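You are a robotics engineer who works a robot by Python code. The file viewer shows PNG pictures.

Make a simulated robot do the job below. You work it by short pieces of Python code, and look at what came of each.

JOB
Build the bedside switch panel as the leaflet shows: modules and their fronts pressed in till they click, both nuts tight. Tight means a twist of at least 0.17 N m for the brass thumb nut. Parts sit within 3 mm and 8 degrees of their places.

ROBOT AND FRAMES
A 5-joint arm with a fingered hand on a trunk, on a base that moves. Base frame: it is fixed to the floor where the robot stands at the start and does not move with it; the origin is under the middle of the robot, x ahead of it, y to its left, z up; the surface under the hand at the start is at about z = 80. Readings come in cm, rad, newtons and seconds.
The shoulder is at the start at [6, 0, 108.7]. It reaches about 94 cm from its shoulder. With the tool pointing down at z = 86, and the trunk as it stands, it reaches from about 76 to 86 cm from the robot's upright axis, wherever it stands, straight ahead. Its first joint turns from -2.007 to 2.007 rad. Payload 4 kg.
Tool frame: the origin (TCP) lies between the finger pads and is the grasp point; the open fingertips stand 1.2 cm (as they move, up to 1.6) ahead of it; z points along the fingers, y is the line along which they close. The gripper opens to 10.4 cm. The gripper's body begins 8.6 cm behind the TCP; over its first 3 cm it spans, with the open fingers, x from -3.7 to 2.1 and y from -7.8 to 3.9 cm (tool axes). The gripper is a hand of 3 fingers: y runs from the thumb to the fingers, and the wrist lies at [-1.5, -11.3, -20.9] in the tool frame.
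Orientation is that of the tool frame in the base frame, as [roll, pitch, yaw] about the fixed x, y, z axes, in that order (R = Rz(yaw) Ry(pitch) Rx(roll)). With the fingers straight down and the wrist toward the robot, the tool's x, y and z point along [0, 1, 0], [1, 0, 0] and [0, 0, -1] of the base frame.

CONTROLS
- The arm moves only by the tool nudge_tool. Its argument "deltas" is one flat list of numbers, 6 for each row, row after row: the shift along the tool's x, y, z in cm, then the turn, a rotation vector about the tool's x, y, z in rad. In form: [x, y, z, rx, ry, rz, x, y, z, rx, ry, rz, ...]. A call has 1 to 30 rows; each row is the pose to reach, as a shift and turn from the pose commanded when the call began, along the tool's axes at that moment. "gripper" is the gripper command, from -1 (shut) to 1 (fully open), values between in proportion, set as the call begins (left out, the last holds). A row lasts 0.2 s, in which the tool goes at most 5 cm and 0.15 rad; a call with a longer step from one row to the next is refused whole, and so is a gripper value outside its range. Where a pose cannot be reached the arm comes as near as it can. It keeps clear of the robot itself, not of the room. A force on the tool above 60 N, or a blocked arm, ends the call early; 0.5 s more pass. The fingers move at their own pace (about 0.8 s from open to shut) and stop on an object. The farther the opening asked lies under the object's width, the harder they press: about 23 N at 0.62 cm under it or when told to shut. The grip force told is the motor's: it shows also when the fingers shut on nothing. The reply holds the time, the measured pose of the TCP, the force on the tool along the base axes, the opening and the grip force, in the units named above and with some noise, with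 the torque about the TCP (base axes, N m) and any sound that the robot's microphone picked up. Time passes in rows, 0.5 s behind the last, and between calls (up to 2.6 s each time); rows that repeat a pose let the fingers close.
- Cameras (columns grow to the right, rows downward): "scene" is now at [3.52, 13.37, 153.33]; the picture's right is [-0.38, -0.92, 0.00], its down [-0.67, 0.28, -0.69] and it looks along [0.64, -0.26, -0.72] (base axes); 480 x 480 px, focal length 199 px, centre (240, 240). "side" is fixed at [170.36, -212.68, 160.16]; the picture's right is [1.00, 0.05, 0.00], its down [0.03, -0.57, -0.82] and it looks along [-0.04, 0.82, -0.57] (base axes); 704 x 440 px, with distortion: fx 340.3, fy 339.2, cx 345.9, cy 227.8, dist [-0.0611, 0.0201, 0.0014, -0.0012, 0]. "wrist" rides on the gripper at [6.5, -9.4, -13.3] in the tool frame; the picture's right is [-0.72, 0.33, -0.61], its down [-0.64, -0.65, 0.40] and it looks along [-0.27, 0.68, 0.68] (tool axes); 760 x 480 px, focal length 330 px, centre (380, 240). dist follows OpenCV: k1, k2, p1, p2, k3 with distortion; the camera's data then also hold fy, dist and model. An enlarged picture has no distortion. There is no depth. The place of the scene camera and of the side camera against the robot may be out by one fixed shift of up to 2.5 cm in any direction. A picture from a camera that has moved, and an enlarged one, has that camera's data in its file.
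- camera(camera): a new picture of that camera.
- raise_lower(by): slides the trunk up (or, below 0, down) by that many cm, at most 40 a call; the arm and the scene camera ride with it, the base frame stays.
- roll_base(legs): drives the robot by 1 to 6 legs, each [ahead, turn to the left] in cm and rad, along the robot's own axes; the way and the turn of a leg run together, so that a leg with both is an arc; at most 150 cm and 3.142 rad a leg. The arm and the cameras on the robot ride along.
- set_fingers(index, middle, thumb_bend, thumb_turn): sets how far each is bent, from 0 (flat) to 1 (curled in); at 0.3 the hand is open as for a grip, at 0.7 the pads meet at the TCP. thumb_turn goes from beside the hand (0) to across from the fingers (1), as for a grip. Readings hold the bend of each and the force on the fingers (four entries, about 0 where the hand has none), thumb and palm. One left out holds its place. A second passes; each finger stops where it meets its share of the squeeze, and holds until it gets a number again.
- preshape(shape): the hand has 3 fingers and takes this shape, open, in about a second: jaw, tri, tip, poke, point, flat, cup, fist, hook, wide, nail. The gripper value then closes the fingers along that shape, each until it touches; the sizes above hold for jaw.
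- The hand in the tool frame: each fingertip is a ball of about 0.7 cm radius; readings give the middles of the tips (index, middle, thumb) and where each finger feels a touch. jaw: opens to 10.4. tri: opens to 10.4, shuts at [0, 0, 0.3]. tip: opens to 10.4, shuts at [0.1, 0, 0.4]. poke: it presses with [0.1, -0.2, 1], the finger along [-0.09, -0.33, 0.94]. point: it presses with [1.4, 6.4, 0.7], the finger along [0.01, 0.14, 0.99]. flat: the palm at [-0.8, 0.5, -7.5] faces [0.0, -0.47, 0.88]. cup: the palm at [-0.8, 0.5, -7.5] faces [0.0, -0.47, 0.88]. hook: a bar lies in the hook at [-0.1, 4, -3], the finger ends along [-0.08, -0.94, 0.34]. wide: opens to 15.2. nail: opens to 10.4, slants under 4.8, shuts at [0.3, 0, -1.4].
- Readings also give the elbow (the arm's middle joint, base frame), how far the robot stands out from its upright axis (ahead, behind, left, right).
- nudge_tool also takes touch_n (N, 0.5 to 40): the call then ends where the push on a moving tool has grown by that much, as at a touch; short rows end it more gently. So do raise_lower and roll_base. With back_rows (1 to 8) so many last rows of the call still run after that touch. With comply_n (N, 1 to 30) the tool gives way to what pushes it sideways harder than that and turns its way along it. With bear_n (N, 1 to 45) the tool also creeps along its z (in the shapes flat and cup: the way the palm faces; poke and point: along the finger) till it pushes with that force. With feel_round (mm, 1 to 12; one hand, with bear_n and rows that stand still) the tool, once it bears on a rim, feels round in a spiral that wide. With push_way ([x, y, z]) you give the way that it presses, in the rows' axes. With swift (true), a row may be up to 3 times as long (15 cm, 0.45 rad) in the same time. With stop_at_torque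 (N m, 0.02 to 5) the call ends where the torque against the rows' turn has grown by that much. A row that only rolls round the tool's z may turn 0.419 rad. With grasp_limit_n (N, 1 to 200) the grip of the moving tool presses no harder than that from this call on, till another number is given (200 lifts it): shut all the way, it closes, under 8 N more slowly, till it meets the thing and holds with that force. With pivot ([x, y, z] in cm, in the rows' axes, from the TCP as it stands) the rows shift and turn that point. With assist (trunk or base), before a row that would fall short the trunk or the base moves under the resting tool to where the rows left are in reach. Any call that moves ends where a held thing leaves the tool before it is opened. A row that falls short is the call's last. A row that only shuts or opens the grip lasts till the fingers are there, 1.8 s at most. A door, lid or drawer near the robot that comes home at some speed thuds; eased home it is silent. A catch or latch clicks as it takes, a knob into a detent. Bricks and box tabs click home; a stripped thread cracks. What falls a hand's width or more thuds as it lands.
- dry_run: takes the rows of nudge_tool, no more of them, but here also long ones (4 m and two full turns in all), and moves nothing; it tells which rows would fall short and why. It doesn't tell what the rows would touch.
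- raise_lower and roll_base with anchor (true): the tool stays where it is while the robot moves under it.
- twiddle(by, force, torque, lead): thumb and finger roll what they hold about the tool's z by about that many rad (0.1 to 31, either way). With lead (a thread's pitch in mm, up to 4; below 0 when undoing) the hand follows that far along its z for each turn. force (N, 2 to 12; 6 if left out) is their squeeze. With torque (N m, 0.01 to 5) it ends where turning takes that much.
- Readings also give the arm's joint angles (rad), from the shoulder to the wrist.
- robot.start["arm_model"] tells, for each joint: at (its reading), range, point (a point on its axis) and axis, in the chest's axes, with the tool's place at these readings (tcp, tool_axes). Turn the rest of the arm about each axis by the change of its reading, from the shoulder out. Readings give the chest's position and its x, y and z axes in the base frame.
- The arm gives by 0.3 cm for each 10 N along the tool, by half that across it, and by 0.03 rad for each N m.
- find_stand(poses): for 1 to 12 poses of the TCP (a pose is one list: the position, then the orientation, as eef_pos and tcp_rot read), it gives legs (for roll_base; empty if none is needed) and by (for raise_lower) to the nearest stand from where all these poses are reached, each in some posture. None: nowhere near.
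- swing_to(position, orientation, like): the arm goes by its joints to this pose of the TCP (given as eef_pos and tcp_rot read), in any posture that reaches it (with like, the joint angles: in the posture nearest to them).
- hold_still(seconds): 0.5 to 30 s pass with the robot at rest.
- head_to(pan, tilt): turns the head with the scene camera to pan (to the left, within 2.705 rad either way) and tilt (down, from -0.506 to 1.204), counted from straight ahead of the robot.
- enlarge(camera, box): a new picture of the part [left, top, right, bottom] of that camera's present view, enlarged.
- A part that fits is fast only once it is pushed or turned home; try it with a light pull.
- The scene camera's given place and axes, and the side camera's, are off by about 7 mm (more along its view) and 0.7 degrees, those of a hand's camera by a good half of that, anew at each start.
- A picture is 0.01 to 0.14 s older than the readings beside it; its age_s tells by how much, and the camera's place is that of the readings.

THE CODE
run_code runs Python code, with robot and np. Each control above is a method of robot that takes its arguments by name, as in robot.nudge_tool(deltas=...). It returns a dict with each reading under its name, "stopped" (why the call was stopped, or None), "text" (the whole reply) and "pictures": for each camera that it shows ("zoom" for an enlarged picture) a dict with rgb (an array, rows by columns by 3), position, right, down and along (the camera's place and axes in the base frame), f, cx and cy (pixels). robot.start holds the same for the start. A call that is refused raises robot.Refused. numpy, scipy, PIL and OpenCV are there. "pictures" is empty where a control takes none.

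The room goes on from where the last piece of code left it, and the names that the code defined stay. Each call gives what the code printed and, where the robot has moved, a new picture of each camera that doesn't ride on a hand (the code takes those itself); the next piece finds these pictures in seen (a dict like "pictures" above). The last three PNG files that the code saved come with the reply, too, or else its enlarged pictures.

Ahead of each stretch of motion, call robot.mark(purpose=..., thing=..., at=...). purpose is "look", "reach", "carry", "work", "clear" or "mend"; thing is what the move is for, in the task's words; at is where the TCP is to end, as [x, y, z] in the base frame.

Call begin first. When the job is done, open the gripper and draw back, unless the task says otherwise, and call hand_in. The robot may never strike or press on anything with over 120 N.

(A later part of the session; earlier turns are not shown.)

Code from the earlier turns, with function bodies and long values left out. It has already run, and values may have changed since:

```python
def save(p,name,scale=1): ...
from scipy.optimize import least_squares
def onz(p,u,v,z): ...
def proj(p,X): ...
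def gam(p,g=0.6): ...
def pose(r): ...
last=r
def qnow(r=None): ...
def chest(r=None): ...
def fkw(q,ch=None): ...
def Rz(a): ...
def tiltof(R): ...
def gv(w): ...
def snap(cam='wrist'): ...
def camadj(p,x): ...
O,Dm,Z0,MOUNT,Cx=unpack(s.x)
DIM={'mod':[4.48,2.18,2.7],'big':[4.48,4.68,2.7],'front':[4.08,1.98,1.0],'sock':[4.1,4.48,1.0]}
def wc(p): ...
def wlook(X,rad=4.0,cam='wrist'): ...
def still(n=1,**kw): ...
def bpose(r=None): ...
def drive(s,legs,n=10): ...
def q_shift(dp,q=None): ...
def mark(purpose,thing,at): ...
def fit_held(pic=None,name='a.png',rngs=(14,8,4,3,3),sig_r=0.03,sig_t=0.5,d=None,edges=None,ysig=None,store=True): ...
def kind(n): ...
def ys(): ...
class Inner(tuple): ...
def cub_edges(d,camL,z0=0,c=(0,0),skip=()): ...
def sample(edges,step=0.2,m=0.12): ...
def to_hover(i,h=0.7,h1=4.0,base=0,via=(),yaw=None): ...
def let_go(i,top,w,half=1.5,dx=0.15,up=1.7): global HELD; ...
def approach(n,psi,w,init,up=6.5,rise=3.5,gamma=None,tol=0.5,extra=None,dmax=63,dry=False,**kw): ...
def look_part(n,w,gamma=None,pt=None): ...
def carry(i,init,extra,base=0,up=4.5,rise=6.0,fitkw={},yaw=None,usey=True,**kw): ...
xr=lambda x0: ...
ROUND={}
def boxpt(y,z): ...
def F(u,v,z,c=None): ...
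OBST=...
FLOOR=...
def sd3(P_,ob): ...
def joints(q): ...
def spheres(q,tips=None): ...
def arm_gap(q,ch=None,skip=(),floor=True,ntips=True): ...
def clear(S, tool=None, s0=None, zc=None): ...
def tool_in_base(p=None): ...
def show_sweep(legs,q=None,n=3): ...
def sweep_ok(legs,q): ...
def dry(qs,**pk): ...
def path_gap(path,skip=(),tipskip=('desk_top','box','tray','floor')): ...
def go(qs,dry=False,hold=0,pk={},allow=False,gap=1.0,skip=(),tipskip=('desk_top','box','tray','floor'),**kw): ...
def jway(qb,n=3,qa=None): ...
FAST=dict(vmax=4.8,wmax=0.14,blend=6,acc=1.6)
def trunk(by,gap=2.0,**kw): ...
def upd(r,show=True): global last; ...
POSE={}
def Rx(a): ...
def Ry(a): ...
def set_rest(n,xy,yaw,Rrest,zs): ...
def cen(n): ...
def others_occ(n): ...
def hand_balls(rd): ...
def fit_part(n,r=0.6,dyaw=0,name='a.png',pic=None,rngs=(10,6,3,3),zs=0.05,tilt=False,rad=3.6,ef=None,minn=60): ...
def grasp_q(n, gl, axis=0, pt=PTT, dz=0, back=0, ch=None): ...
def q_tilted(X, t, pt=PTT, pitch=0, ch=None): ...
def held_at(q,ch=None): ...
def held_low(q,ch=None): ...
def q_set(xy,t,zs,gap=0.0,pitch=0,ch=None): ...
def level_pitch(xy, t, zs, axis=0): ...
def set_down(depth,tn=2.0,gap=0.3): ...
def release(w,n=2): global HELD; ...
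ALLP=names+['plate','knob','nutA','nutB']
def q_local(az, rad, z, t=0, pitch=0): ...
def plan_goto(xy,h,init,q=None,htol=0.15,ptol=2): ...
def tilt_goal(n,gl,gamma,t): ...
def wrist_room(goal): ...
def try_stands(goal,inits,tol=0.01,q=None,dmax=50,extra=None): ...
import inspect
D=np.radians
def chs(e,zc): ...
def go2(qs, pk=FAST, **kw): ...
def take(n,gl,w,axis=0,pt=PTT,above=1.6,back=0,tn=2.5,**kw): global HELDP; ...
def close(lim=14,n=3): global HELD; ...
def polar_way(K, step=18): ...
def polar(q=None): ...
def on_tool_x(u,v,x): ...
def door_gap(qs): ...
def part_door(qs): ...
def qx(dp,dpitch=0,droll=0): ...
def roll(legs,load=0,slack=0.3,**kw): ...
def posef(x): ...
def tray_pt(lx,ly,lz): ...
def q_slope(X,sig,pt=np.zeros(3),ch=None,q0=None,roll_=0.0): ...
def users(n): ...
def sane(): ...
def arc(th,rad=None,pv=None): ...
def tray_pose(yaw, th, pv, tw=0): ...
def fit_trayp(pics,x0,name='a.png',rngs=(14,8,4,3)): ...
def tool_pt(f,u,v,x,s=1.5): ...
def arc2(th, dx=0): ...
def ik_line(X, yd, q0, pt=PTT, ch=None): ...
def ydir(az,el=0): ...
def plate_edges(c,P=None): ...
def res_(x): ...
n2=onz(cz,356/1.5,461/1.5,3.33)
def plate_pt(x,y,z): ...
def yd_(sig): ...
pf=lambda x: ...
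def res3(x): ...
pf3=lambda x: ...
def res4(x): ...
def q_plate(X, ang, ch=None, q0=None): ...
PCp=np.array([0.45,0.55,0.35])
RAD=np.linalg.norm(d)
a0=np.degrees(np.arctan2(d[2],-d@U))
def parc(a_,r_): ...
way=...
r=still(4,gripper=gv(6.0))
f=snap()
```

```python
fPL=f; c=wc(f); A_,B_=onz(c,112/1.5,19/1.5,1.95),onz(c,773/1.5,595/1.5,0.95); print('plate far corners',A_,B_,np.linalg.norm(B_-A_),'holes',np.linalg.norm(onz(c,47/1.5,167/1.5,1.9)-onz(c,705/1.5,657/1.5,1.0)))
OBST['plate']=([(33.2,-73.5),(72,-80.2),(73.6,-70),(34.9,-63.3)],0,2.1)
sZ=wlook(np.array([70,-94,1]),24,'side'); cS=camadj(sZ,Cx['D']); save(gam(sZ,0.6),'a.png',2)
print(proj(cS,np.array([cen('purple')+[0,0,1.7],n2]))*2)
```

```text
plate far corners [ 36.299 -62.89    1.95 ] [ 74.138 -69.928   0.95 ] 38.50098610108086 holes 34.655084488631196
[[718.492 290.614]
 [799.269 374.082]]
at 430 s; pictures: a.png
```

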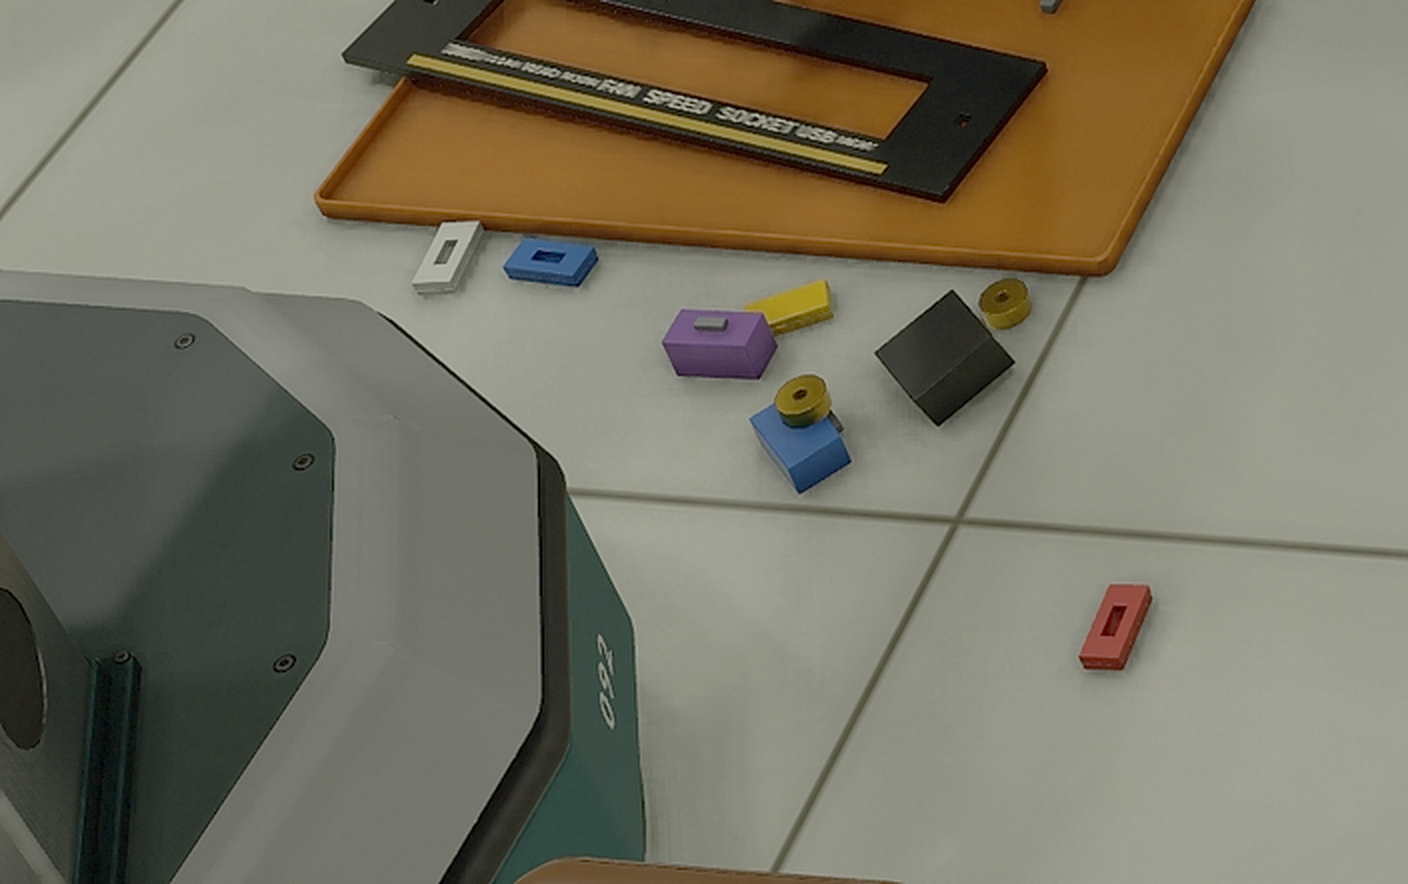

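```python
def sp(u,v,z): return onz(cS,(u-0.5)/2,(v-20)/2,z)
Rdown=np.diag([1.,-1,-1])
def from_corners(n,uv,z,Rrest,zs=0):
    P_=np.array([sp(u,v,z) for u,v in uv]); a_=(P_[0]-P_[3])+(P_[1]-P_[2]); set_rest(n,P_.mean(0)[:2],np.arctan2(a_[1],a_[0]),Rrest,zs); print(n,P_.mean(0).round(1),'az %.0f'%np.degrees(np.arctan2(a_[1],a_[0])),np.linalg.norm(a_).round(1)/2,np.linalg.norm(P_[0]-P_[1]).round(1))
from_corners('redF',[(1112,585),(1149,586),(1121,656),(1079,656)],1.0,Rdown)
from_corners('whiteF',[(444,222),(481,221),(449,283),(412,285)],1.0,Rdown)
from_corners('blueF',[(596,243),(579,272),(505,266),(523,238)],1.0,Rdown)
from_corners('yellowF',[(826,281),(831,304),(762,327),(750,303)],1.0,np.eye(3))
from_corners('black',[(951,290),(998,338),(921,397),(875,353)],3.1,Rdown)
print('nut1',sp(1003,297,1.15),'purple',sp(710,322,3.1))
GLr=[-1.3,0,0.22]; gam_r=np.arctan2(POSE['redF'][0][1,0],POSE['redF'][0][0,0])-np.pi/2
goal=tilt_goal('redF',GLr,gam_r,D(40)); qr=q_local(D(-45),48,14,t=0)
legs=try_stands(goal,[[[-14,-0.3]],[[0,-0.6],[-14,0]]],tol=0.03,q=qr)
```

```text
redF [  92.  -105.4    1. ] az 90 4.0 1.9
whiteF [ 47.1 -84.9   1. ] az 97 4.3 2.0
blueF [ 52.8 -84.8   1. ] az -2 4.15 2.0
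yellowF [ 67.4 -87.3   1. ] az 28 3.6 1.8
black [ 77.4 -91.1   3.1] az 60 4.7 4.8
nut1 [ 78.544 -86.324   1.15 ] purple [ 64.941 -90.327   3.1  ]
legs [[-19.68, -0.2839]] cost 21 viol -0.000 end [  57.3 -147.5] 102 [(-1.7, 31.9, 63)]
legs [[-9.02, -0.1555], [-10.78, -0.0681]] cost 21 viol -0.000 end [  57.4 -147.7] 106 [(-1.7, 32.2, 67)]
at 430 s; pictures: none, as the robot has not moved
```

```python
legs=[[-19.68,-0.2839]]; e=drive(bpose(),legs)[-1]; ch=chs(e,chest()[0][2])
qr=q_tilted(np.r_[n2[:2],16],0.0,ch=ch); print(fkw(qr)[0].round(1),arm_gap(qr)); 
mark('mend','brass nut',n2)
go([q_shift([0,-1,5]),qr],pk=dict(FAST,blend=3))
upd(robot.preshape(shape='tip'))
roll(legs); trunk(-6.5,gap=1.0)
qa=q_tilted(np.r_[n2[:2],7.2],0.0); go([qa],gripper=gv(3.8),pk=dict(vmax=1.5,vend=0.4,acc=0.5),hold=1)
z=wlook(n2-[0,0,0.6],3.2); save(gam(z,0.6),'a.png',1.5); f=snap(); save(gam(f,0.6),'b.png',1.5)
```

```text
[ 49.8 -74.4  16.4] (10.2, 'own base', 'wrist')
t432 p[49.72, -74.48, 16.3] F[-0.3, 0.2, -0.2] w6.04 g0
t433 p[49.68, -74.47, 16.29] F[-0.1, 0.1, -1.0] w9.35 g0
t434 p[72.14, -94.89, 16.42] F[0.0, 0.0, -0.6] w9.38 g0
base [  57.38 -147.65] 102.1 planned [  57.21 -147.68] 102.2 read [57.27, -147.8, 1.784]
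t436 p[72.04, -94.85, 9.77] F[0.7, 0.9, -0.8] w9.38 g0
t437 p[71.88, -94.76, 7.76] F[0.4, -0.1, -0.3] w3.81 g0
at 437 s; pictures: scene, side, a.png, b.png
```

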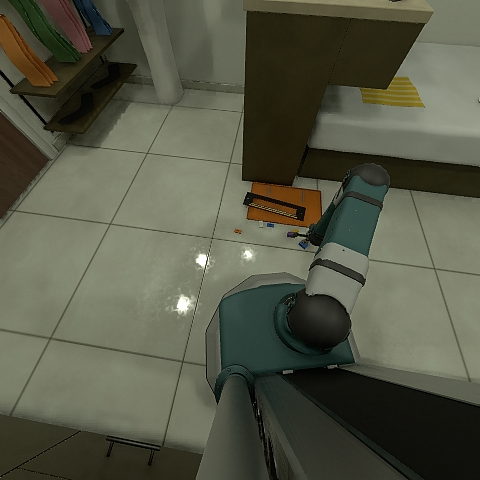

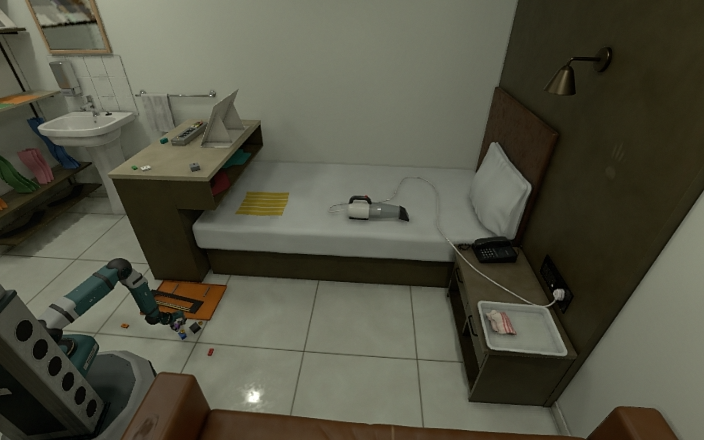

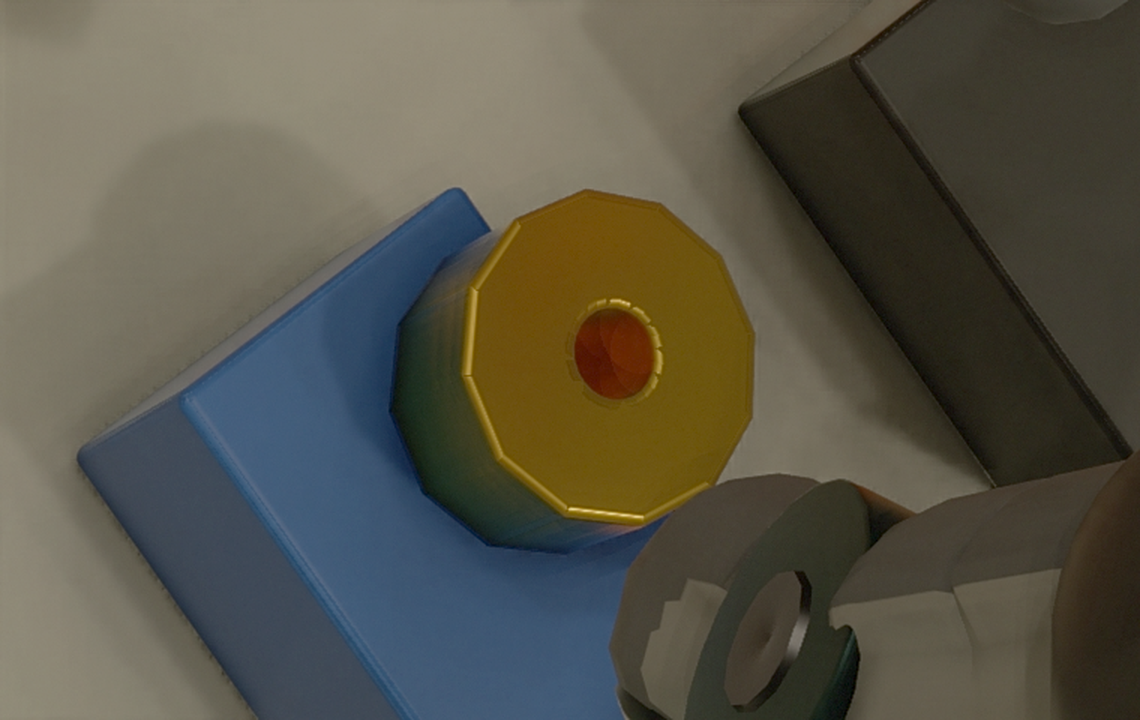

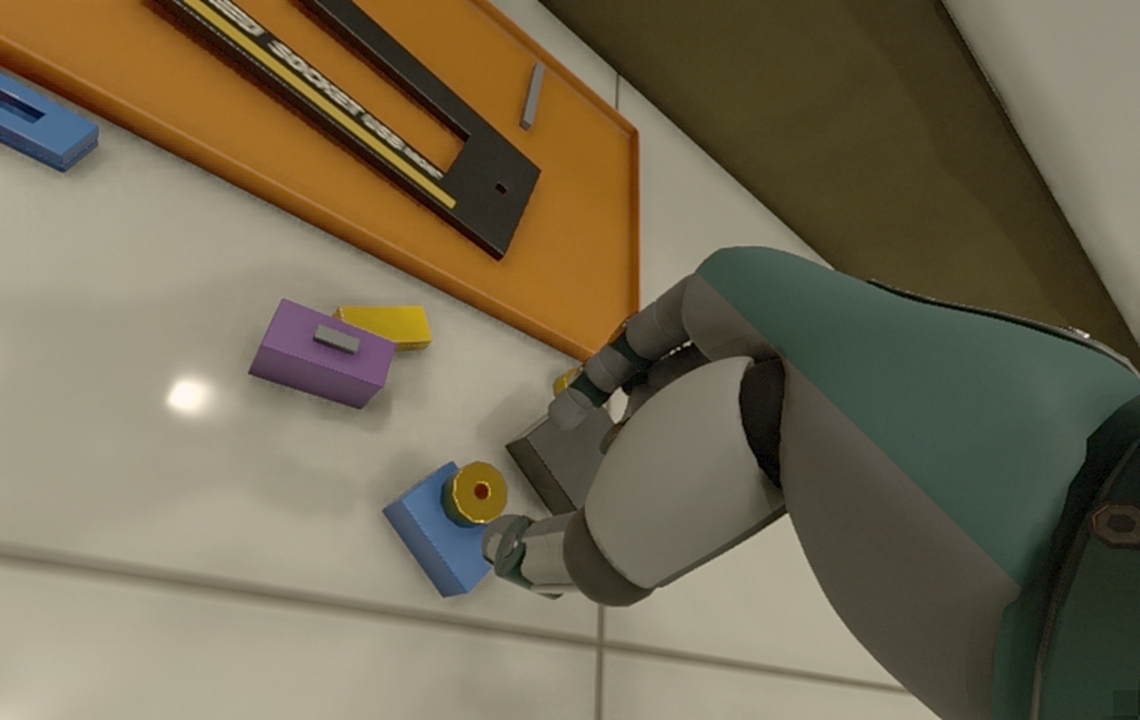

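```python
fN=f; zN=z; cz=wc(z); fit_part('blue',r=0.4,dyaw=3,name='a.png',pic=z,minn=30); zb=cen('blue')[2]+1.09
top=[(588,189),(663,203),(724,255),(755,333),(752,420),None,(641,524),(564,516),(497,460),(464,376),(468,290),(518,221)]; bot={11:(447,259),10:(398,323),9:(390,410),8:(423,492),7:(488,546),6:(567,553)}
def resn(x):
    o=[]
    for i,uv,zz in [(i,uv,zb+x[4]) for i,uv in enumerate(top) if uv]+[(i,uv,zb) for i,uv in bot.items()]:
        a_=x[2]-i*np.pi/6; o+=list(proj(cz,np.array([x[0]+x[3]*np.cos(a_),x[1]+x[3]*np.sin(a_),zz]))[0]-np.array(uv)/1.5)
    return o
s=min([least_squares(resn,[n2[0],n2[1],a_,1.25,1.15]) for a_ in (0,1.5,3,4.5)],key=lambda s:s.cost); print(s.x.round(3),np.abs(s.fun).max().round(1),zb)
print('hole',np.linalg.norm(onz(cz,613/1.5,307/1.5,zb+s.x[4])-onz(cz,615/1.5,400/1.5,zb+s.x[4])))
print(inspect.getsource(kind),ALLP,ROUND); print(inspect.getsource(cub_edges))
```

```text
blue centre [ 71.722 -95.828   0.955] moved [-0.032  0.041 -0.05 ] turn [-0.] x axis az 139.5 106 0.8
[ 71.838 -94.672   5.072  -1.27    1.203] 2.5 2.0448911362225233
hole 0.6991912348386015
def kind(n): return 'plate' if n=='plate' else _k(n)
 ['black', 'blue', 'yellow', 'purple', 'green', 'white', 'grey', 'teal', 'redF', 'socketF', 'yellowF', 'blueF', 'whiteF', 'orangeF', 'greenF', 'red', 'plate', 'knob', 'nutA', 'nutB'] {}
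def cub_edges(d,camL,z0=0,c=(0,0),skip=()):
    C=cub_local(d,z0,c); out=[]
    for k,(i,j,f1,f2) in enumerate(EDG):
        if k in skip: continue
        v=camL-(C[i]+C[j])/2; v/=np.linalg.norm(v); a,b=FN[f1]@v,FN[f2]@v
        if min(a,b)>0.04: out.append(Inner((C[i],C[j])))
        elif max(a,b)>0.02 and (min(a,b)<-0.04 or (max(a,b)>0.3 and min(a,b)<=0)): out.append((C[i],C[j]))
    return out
at 437 s; pictures: a.png
```

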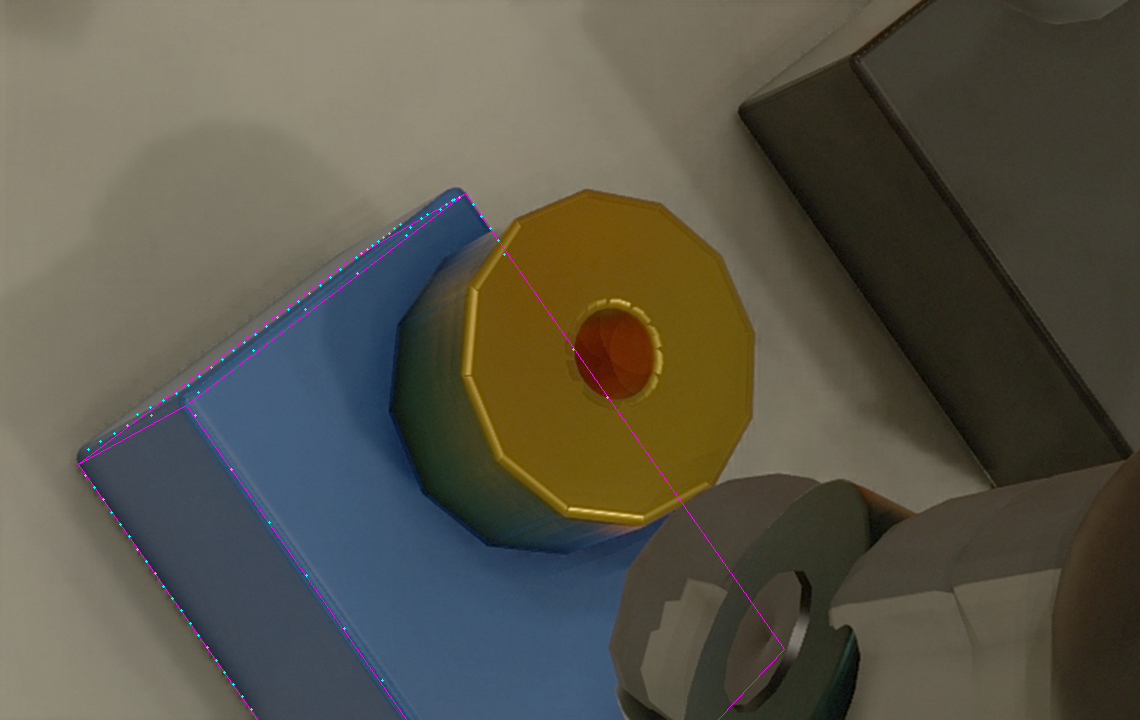

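```python
_kind0=kind
def kind(n): return 'nut' if n.startswith('nut') else 'knob' if n=='knob' else _kind0(n)
DIM['nut']=[2.44,2.44,1.2]; DIM['knob']=[3.0,3.0,1.35]; NR_=1.26
def prism_edges(c,r=NR_,h=1.2,n=12,hole=0.35):
    a_=np.arange(n+1)*2*np.pi/n; V=np.c_[r*np.cos(a_),r*np.sin(a_)]; E=[]; vis=[]
    for i in range(n):
        m=(V[i]+V[i+1])/2; vis.append((c[:2]-m)@m>0); A_,B_=V[i]*0.85+V[i+1]*0.15,V[i]*0.15+V[i+1]*0.85
        E.append((np.r_[A_,h],np.r_[B_,h]))
        if vis[-1]: E.append((np.r_[A_,0],np.r_[B_,0]))
    for i in range(n):
        if vis[i]!=vis[i-1]: E.append((np.r_[V[i],0.15],np.r_[V[i],h-0.15]))
    return E
n2=np.array([s.x[0],s.x[1],3.3]); POSE['nutB']=(Rz(s.x[2]),np.r_[n2[:2],2.12])
qb=q_tilted(np.r_[n2[:2],3.08],0.0); pb,Rb=fkw(qb)
r=go([q_tilted(np.r_[n2[:2],4.6],0.0),qb],gripper=gv(3.6),pk=dict(vmax=1.0,vend=0.15,acc=0.3,blend=0.5),touch_n=1.5); print(pose(r)[0]-pb)
HELDP=dict(n='nutB',R=Rb.T@POSE['nutB'][0],t=Rb.T@(POSE['nutB'][1]-pb)); close(10)
r=go([q_shift([0,0,3.5])],pk=dict(vmax=1.5,acc=0.5)); POSE.pop('nutB')
pic,Rh,th=fit_held(ysig=ys(),sig_r=0.15,edges=prism_edges); print(Rh.round(2),r['finger forces'])
```

```text
t440 p[72.03, -94.76, 3.2] F[-1.5, -0.4, 0.2] w3.75 g0 touch: [None, None, [-0.34, -2.59, 1.02]] stopped: stopped in row 8: the force on the tool changed by as much as was asked; the commanded pose now lies on the ro
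[ 0.081 -0.1   -0.24 ]
t443 p[72.03, -94.75, 3.18] F[0.08, 0.14, 0.27] w1.55 g10 touch: [[0.11, 0.43, 0.42], None, [0.05, -1.89, 0.33]]
   forces [9.5, 0.1, 0.1, 0.1, 9.8, 0.0] [[0.11, 0.8, 0.35], [-0.91, -0.33, -5.51], [0.03, -2.34, 0.29]]
t444 p[72.01, -94.71, 6.8] F[0.6, 0.4, -0.8] w1.55 g10 touch: [[0.05, 0.41, 0.4], None, [-0.05, -1.92, 0.29]]
held: grip pt [ 0.397 -0.723  0.134] change [ 0.297 -0.673 -0.486] [13.869  0.353 -5.275] 53 0.75
[[-0.72 -0.69  0.  ]
 [-0.67  0.7   0.24]
 [-0.17  0.17 -0.97]] [9.5, 0.0, 0.0, 0.0, 9.5, 0.0]
at 444 s; pictures: scene, side, a.png
```

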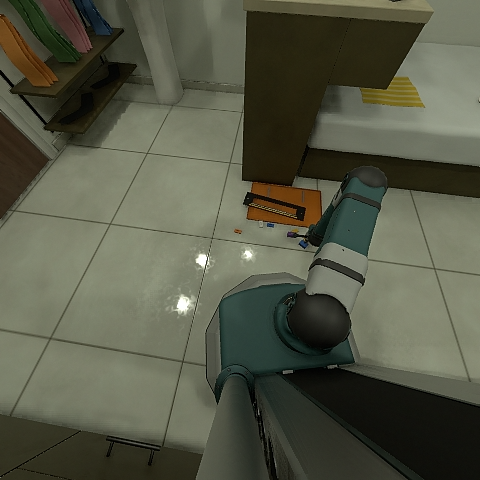

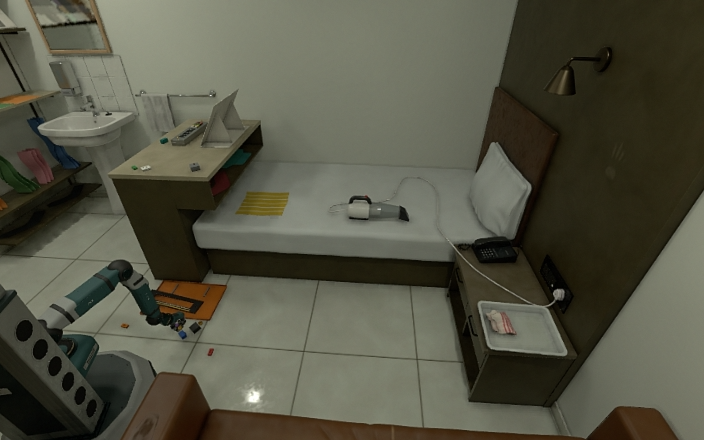

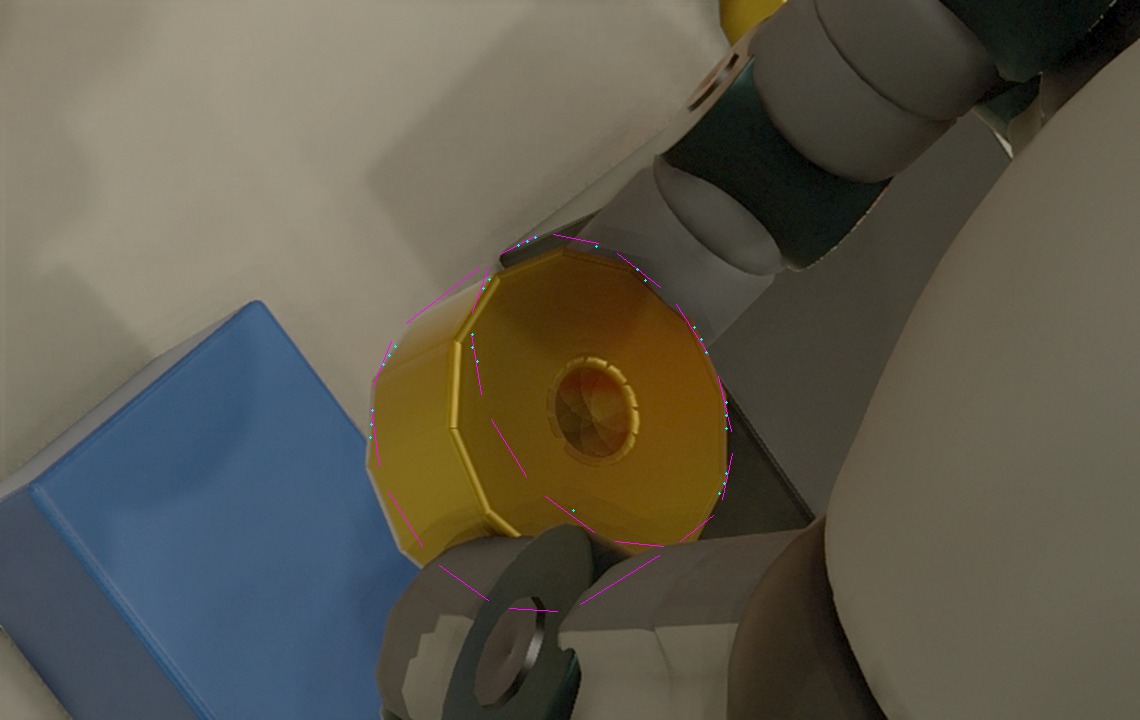

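```python
XY=np.array([78.3,-78.5]); mark('mend','brass nut',np.r_[XY,1.5])
q1=q_tilted(np.r_[XY,6.5],0.0); q2=q_tilted(np.r_[XY,2.2],0.0); q3=q_tilted(np.r_[XY,1.0],0.0); print(q3.round(2))
go([q1,q2],pk=dict(vmax=3.0,vend=0.4,acc=0.8,blend=2),gap=0.3,tipskip=('tray','floor','plate'))
r=go([q3],touch_n=1.5,pk=dict(vmax=0.25,vend=0.2,acc=0.25),gap=0.3,tipskip=('tray','floor','plate'))
r=release(3.8,3); print(r.get('heard'))
z=wlook(np.r_[XY,1],4); save(gam(z,0.6),'a.png',1.2)
```

```text
[ 0.57  1.75  0.79 -0.04 -0.  ]
t446 p[78.42, -78.59, 2.43] F[-0.2, -0.6, 0.4] w1.55 g10 touch: [[0.09, 0.42, 0.46], None, [-0.02, -1.87, 0.37]]
t448 p[78.49, -78.56, 1.71] F[-0.1, 0.1, 1.3] w1.34 g10 touch: [[0.2, 0.49, 0.54], None, [-0.03, -1.98, 0.28]] stopped: stopped in row 5: the force on the tool changed by as much as was asked; the commanded pose now lies on the ro
t450 p[78.49, -78.58, 1.66] F[0.07, -0.2, 0.43] w3.44 g0
None
at 450 s; pictures: scene, side, a.png
```

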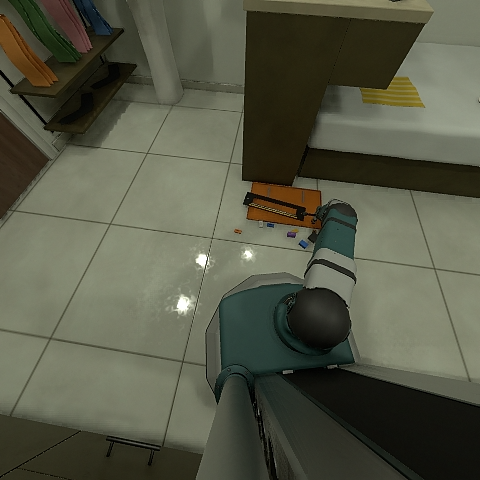

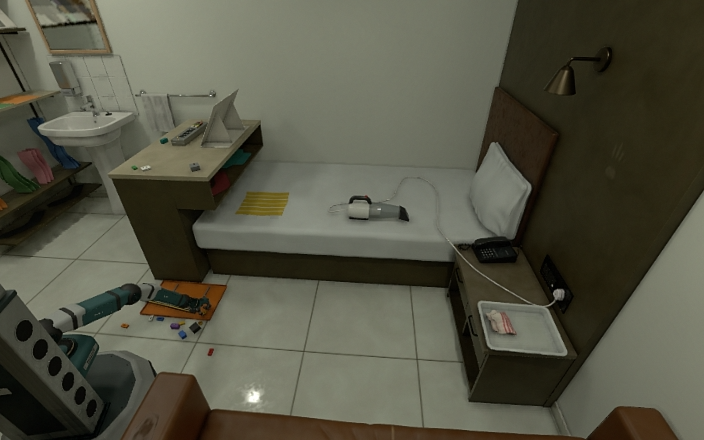

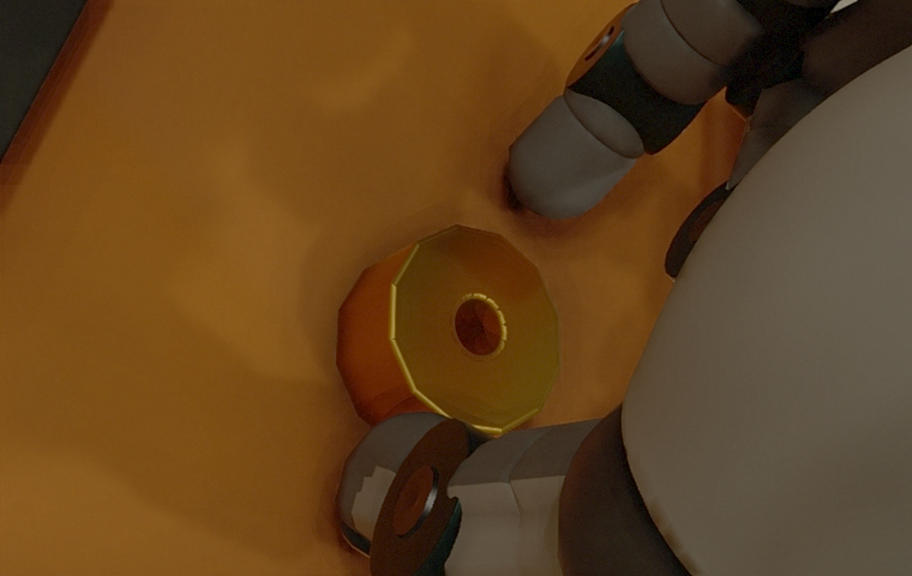

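```python
POSE['nutB']=(np.eye(3),np.array([77.9,-79.0,0.4]))
OBST['black']=([(74,-92),(78.5,-94.5),(81,-90),(76.5,-87.5)],0,3.5)
mark('mend','red rocker',cen('redF'))
qa=grasp_q('redF',GLr,axis=1,dz=3.2,back=1.0); print(qa.round(2),tiltof(fkw(qa)[1]),arm_gap(qa))
q1=q_shift([0,0,6]); qv=q_tilted(np.array([86,-94,10.]),D(22))
go([q1,qv,qa],gripper=gv(3.2),pk=dict(FAST,vend=0.5),gap=0.3,tipskip=('tray','floor','plate'))
pic=fit_part('redF',r=1.6,dyaw=6,name='a.png',minn=40); f2=snap(); save(gam(f2,0.6),'b.png',1.5)
```

```text
[ 1.1   1.55  1.75 -1.05  0.91] 37.791914708076085 (1.9, 'own base', 'wrist')
t453 p[92.11, -107.45, 5.02] F[-1.2, -0.3, 0.0] w3.31 g0
redF centre [  91.817 -105.116    0.511] moved [-0.231  0.303  0.011] turn [0.9] x axis az 91.0 109 0.96
at 453 s; pictures: scene, side, a.png, b.png
```

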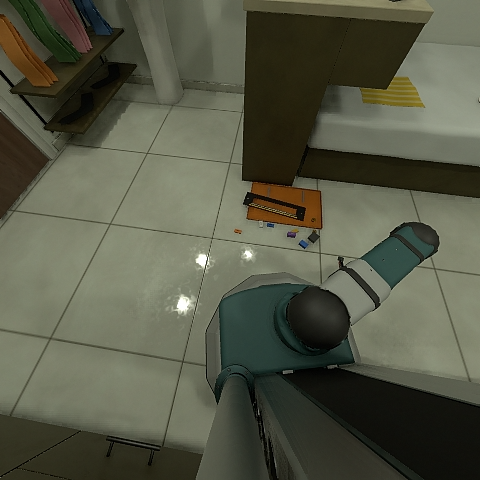

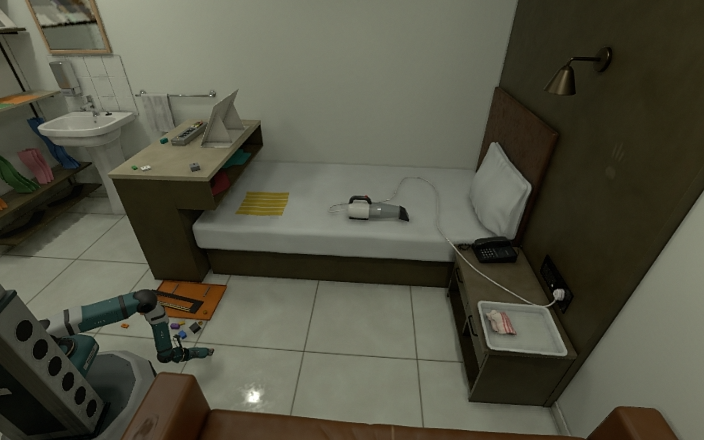

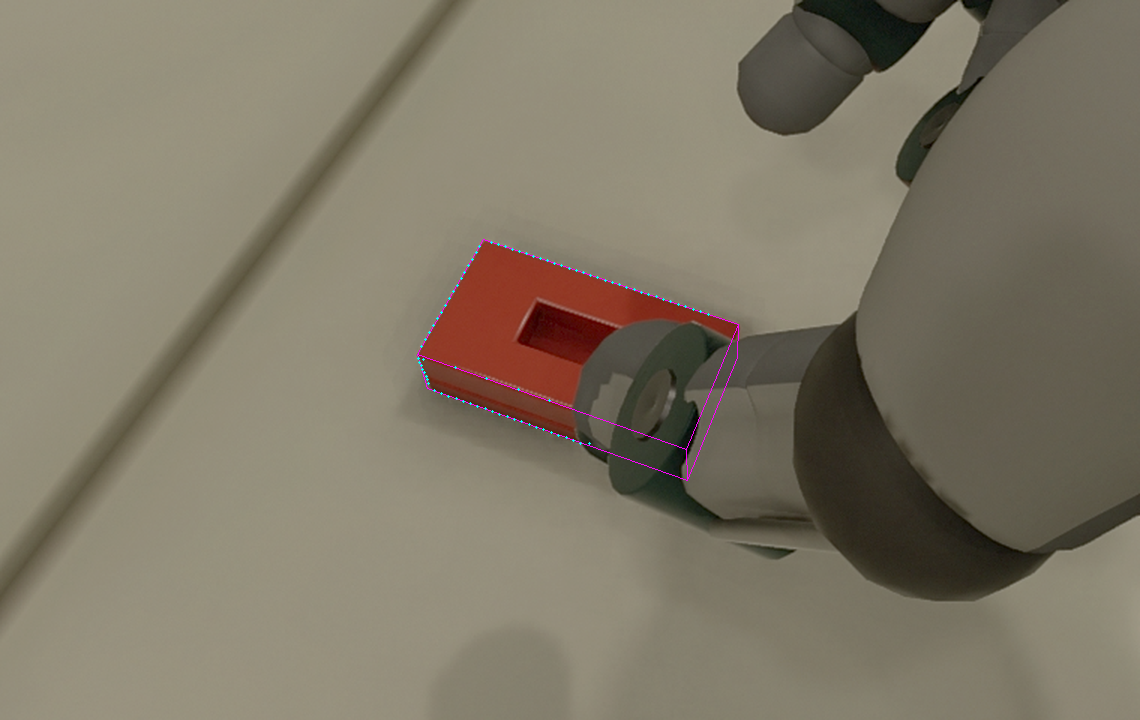

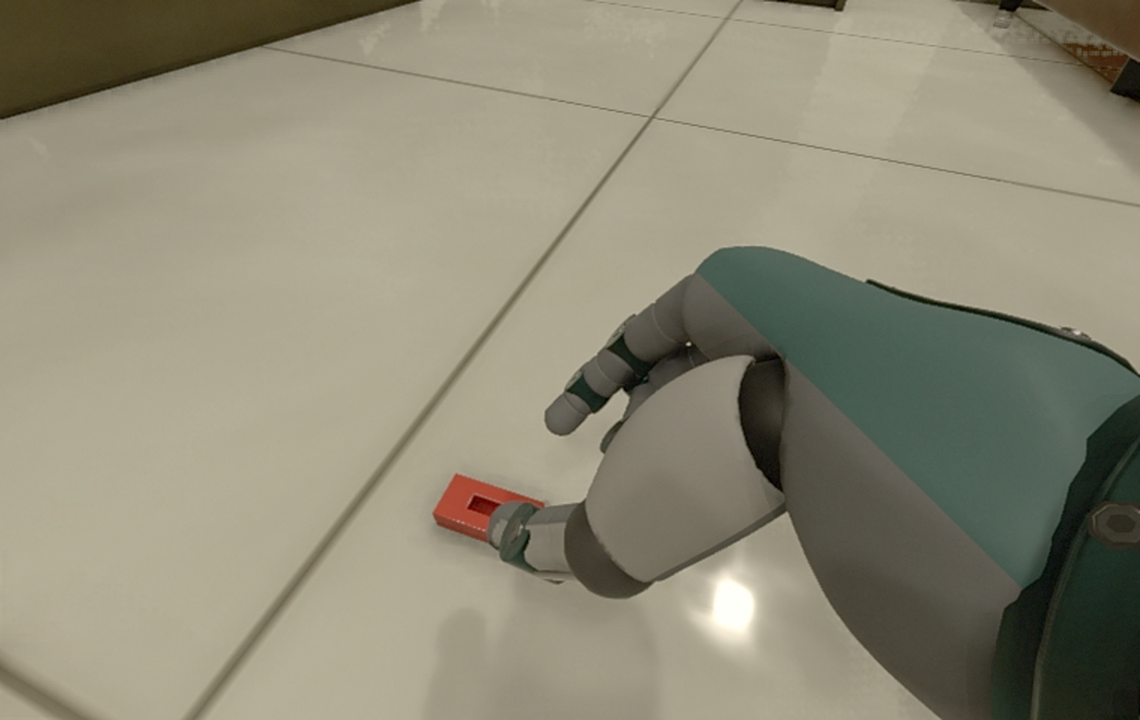

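```python
import inspect
print(pose(last))
print(qnow(), bpose())
```

```text
(array([  92.11, -107.45,    5.02]), array([[-0.003,  1.   , -0.003],
       [ 0.792,  0.005,  0.611],
       [ 0.611, -0.   , -0.792]]))
[ 1.098  1.546  1.758 -1.047  0.909] [  57.315 -147.519    1.782]
at 453 s; pictures: none, as the robot has not moved
```

```python
pw=robot.camera(camera='wrist')['pictures']['wrist']; ps=robot.camera(camera='scene')['pictures']['scene']; pd=robot.camera(camera='side')['pictures']['side']
from PIL import Image
Image.fromarray(pw['rgb']).save('a.png'); Image.fromarray(ps['rgb']).resize((960,960)).save('b.png'); Image.fromarray(pd['rgb']).resize((1408,880)).save('c.png')
```

```text
at 453 s; pictures: a.png, b.png, c.png
```

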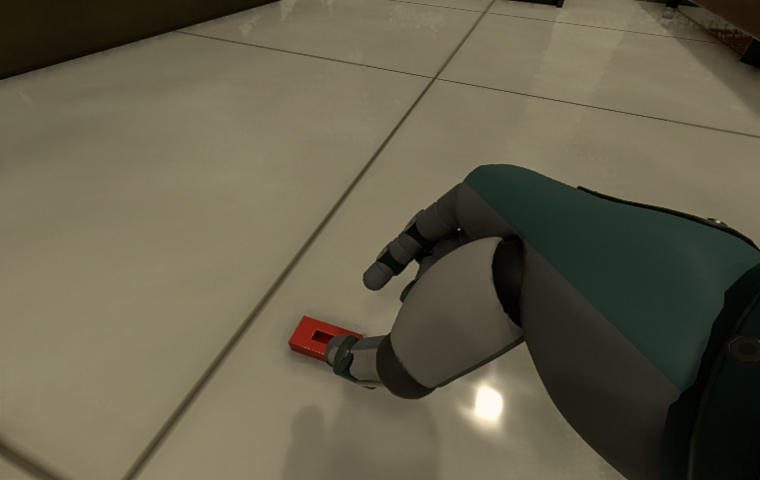

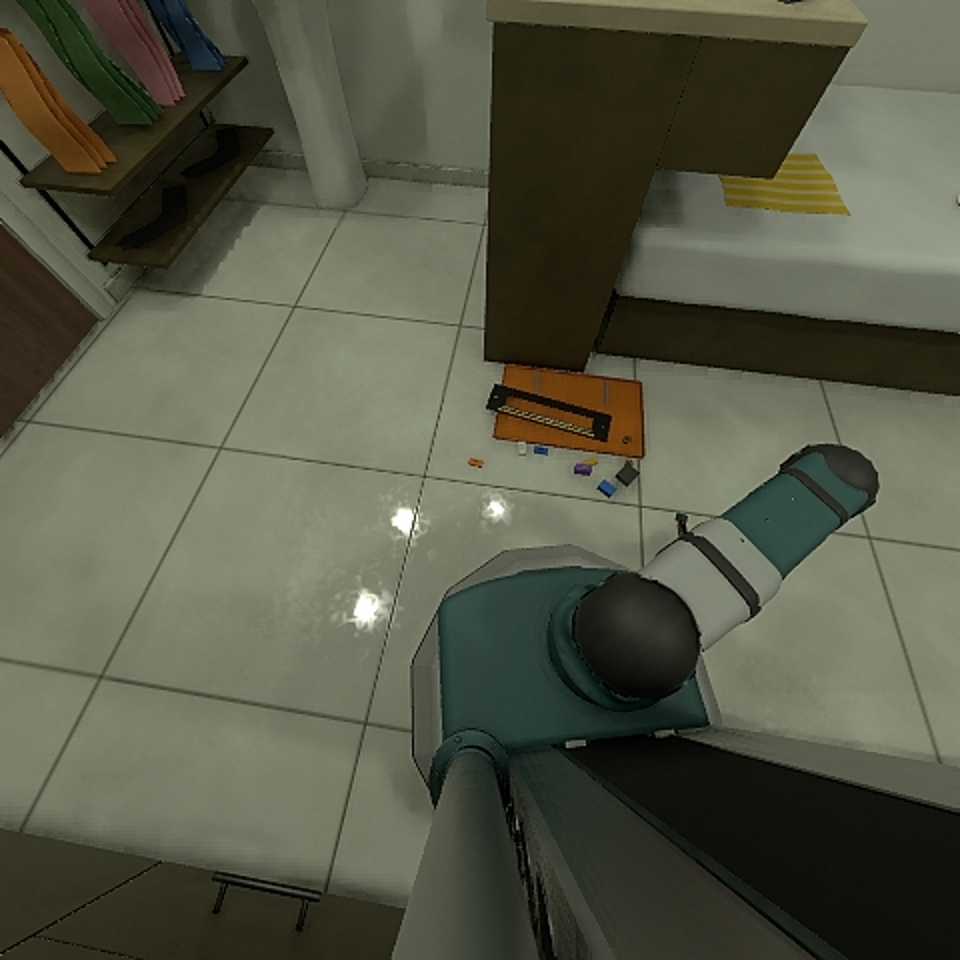

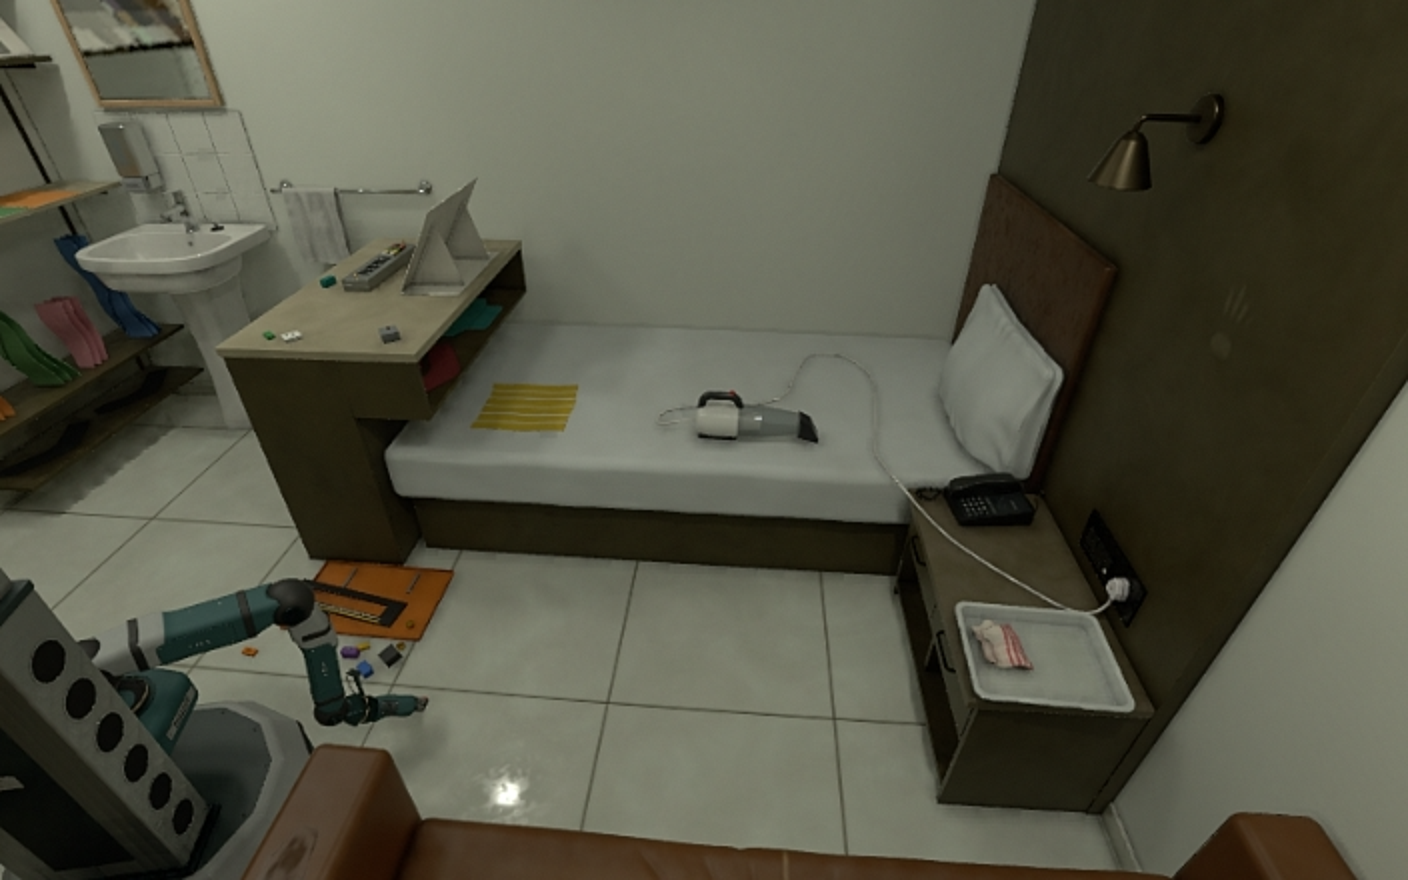

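```python
print(POSE['redF'], GLr)
r=take('redF',GLr,3.0,axis=1)
r=close(14); print(r['text'][:400])
```

```text
(array([[-0.018,  1.   ,  0.   ],
       [ 1.   ,  0.018,  0.   ],
       [ 0.   ,  0.   , -1.   ]]), array([  91.817, -105.116,    1.011])) [-1.3, 0, 0.22]
tilt 37.6 (2.3, 'own base', 'wrist')
t456 p[91.93, -106.81, 1.19] F[0.9, -0.7, 0.9] w3.16 g0 touch: [None, None, [-0.47, -2.41, 1.03]] stopped: stopped in row 8: the force on the tool changed by as much as was asked; the commanded pose now lies on the ro
   tips [[0.03, 2.23, 0.44], [-1.01, -0.47, -4.68], [-0.02, -2.22, 0.34]] miss [ 0.03 -0.1   0.17]
t458 p[91.95, -106.83, 1.17] F[-0.12, -0.09, 1.05] w1.79 g6 touch: [[0.0, 1.0, 0.41], None, [0.13, -0.98, 0.32]]
   forces [5.6, 0.0, 0.0, 0.0, 5.8, 0.0] [[-0.02, 1.49, 0.42], [-0.78, -0.29, -5.62], [0.19, -1.47, 0.27]]
clock: 457.6
eef_pos: [91.95, -106.83, 1.17]
tcp_rot: [-3.138, -0.661, 1.583]
contact_force: [-0.5, 0.1, 0.5]
mean force: [-0.12, -0.09, 1.05]
moment: [0.03, 0.01, -0.01]
width: 1.79
grasp_force: 6.4
shape: tip
bend: [0.63, 0.99, 0.64, 1.0]
finger forces: [5.6, 0.0, 0.0, 0.0, 5.8, 0.0]
fingertips: [[-0.02, 1.49, 0.42], [-0.78, -0.29, -5.62], [0.19, -1.47, 0.27]]
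touch: [[0.0, 1.0, 0.41], -, [0.13,
at 458 s; pictures: scene, side
```

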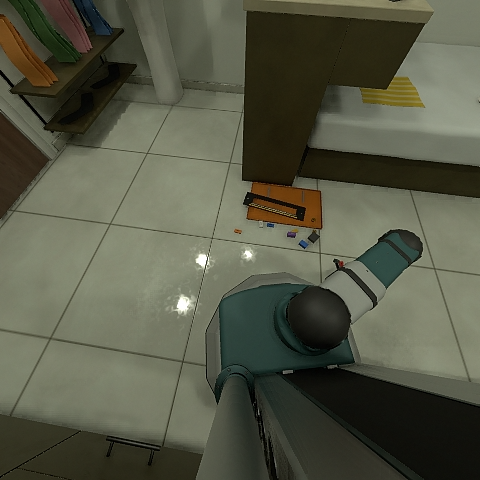

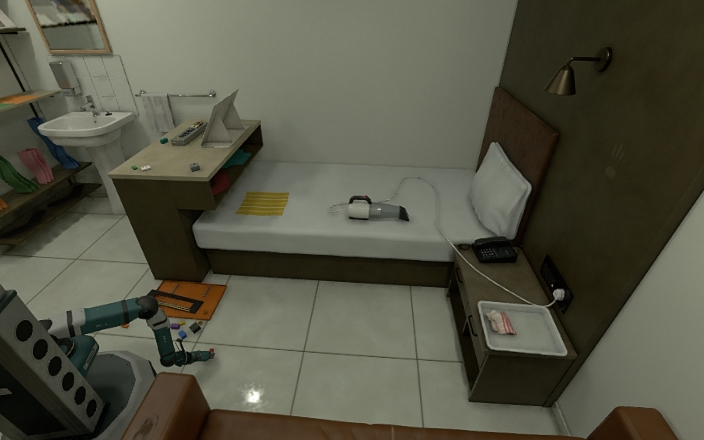

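```python
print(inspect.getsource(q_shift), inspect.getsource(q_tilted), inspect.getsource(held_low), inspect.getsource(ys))
r=go([q_shift([0.3,0.3,1.5]),q_shift([1.5,1.5,6])],pk=dict(vmax=2.0,vend=1,acc=0.5))
POSE.pop('redF',None); FLOOR.pop('redF',None)
pic,Rh,th=fit_held(ysig=ys(),sig_r=0.15)
print(Rh,th)
```

```text
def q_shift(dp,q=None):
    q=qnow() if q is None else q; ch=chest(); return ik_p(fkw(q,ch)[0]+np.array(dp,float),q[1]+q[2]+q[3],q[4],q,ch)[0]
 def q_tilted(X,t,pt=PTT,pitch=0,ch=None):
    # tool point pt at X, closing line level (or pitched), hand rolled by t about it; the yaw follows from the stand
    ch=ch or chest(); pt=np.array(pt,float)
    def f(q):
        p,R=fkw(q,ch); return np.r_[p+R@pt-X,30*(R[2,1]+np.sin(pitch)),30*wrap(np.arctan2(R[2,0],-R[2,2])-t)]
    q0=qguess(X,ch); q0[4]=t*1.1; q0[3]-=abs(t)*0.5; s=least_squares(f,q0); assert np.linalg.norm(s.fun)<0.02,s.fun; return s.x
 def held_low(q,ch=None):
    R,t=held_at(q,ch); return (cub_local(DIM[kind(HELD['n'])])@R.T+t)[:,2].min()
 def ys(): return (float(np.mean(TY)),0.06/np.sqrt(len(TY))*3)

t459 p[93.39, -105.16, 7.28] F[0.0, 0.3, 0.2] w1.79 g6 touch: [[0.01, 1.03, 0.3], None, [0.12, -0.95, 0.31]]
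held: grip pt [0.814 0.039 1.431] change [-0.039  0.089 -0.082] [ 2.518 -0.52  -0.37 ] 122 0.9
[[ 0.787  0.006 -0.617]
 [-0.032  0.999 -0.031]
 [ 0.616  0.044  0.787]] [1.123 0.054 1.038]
at 459 s; pictures: scene, side, a.png
```

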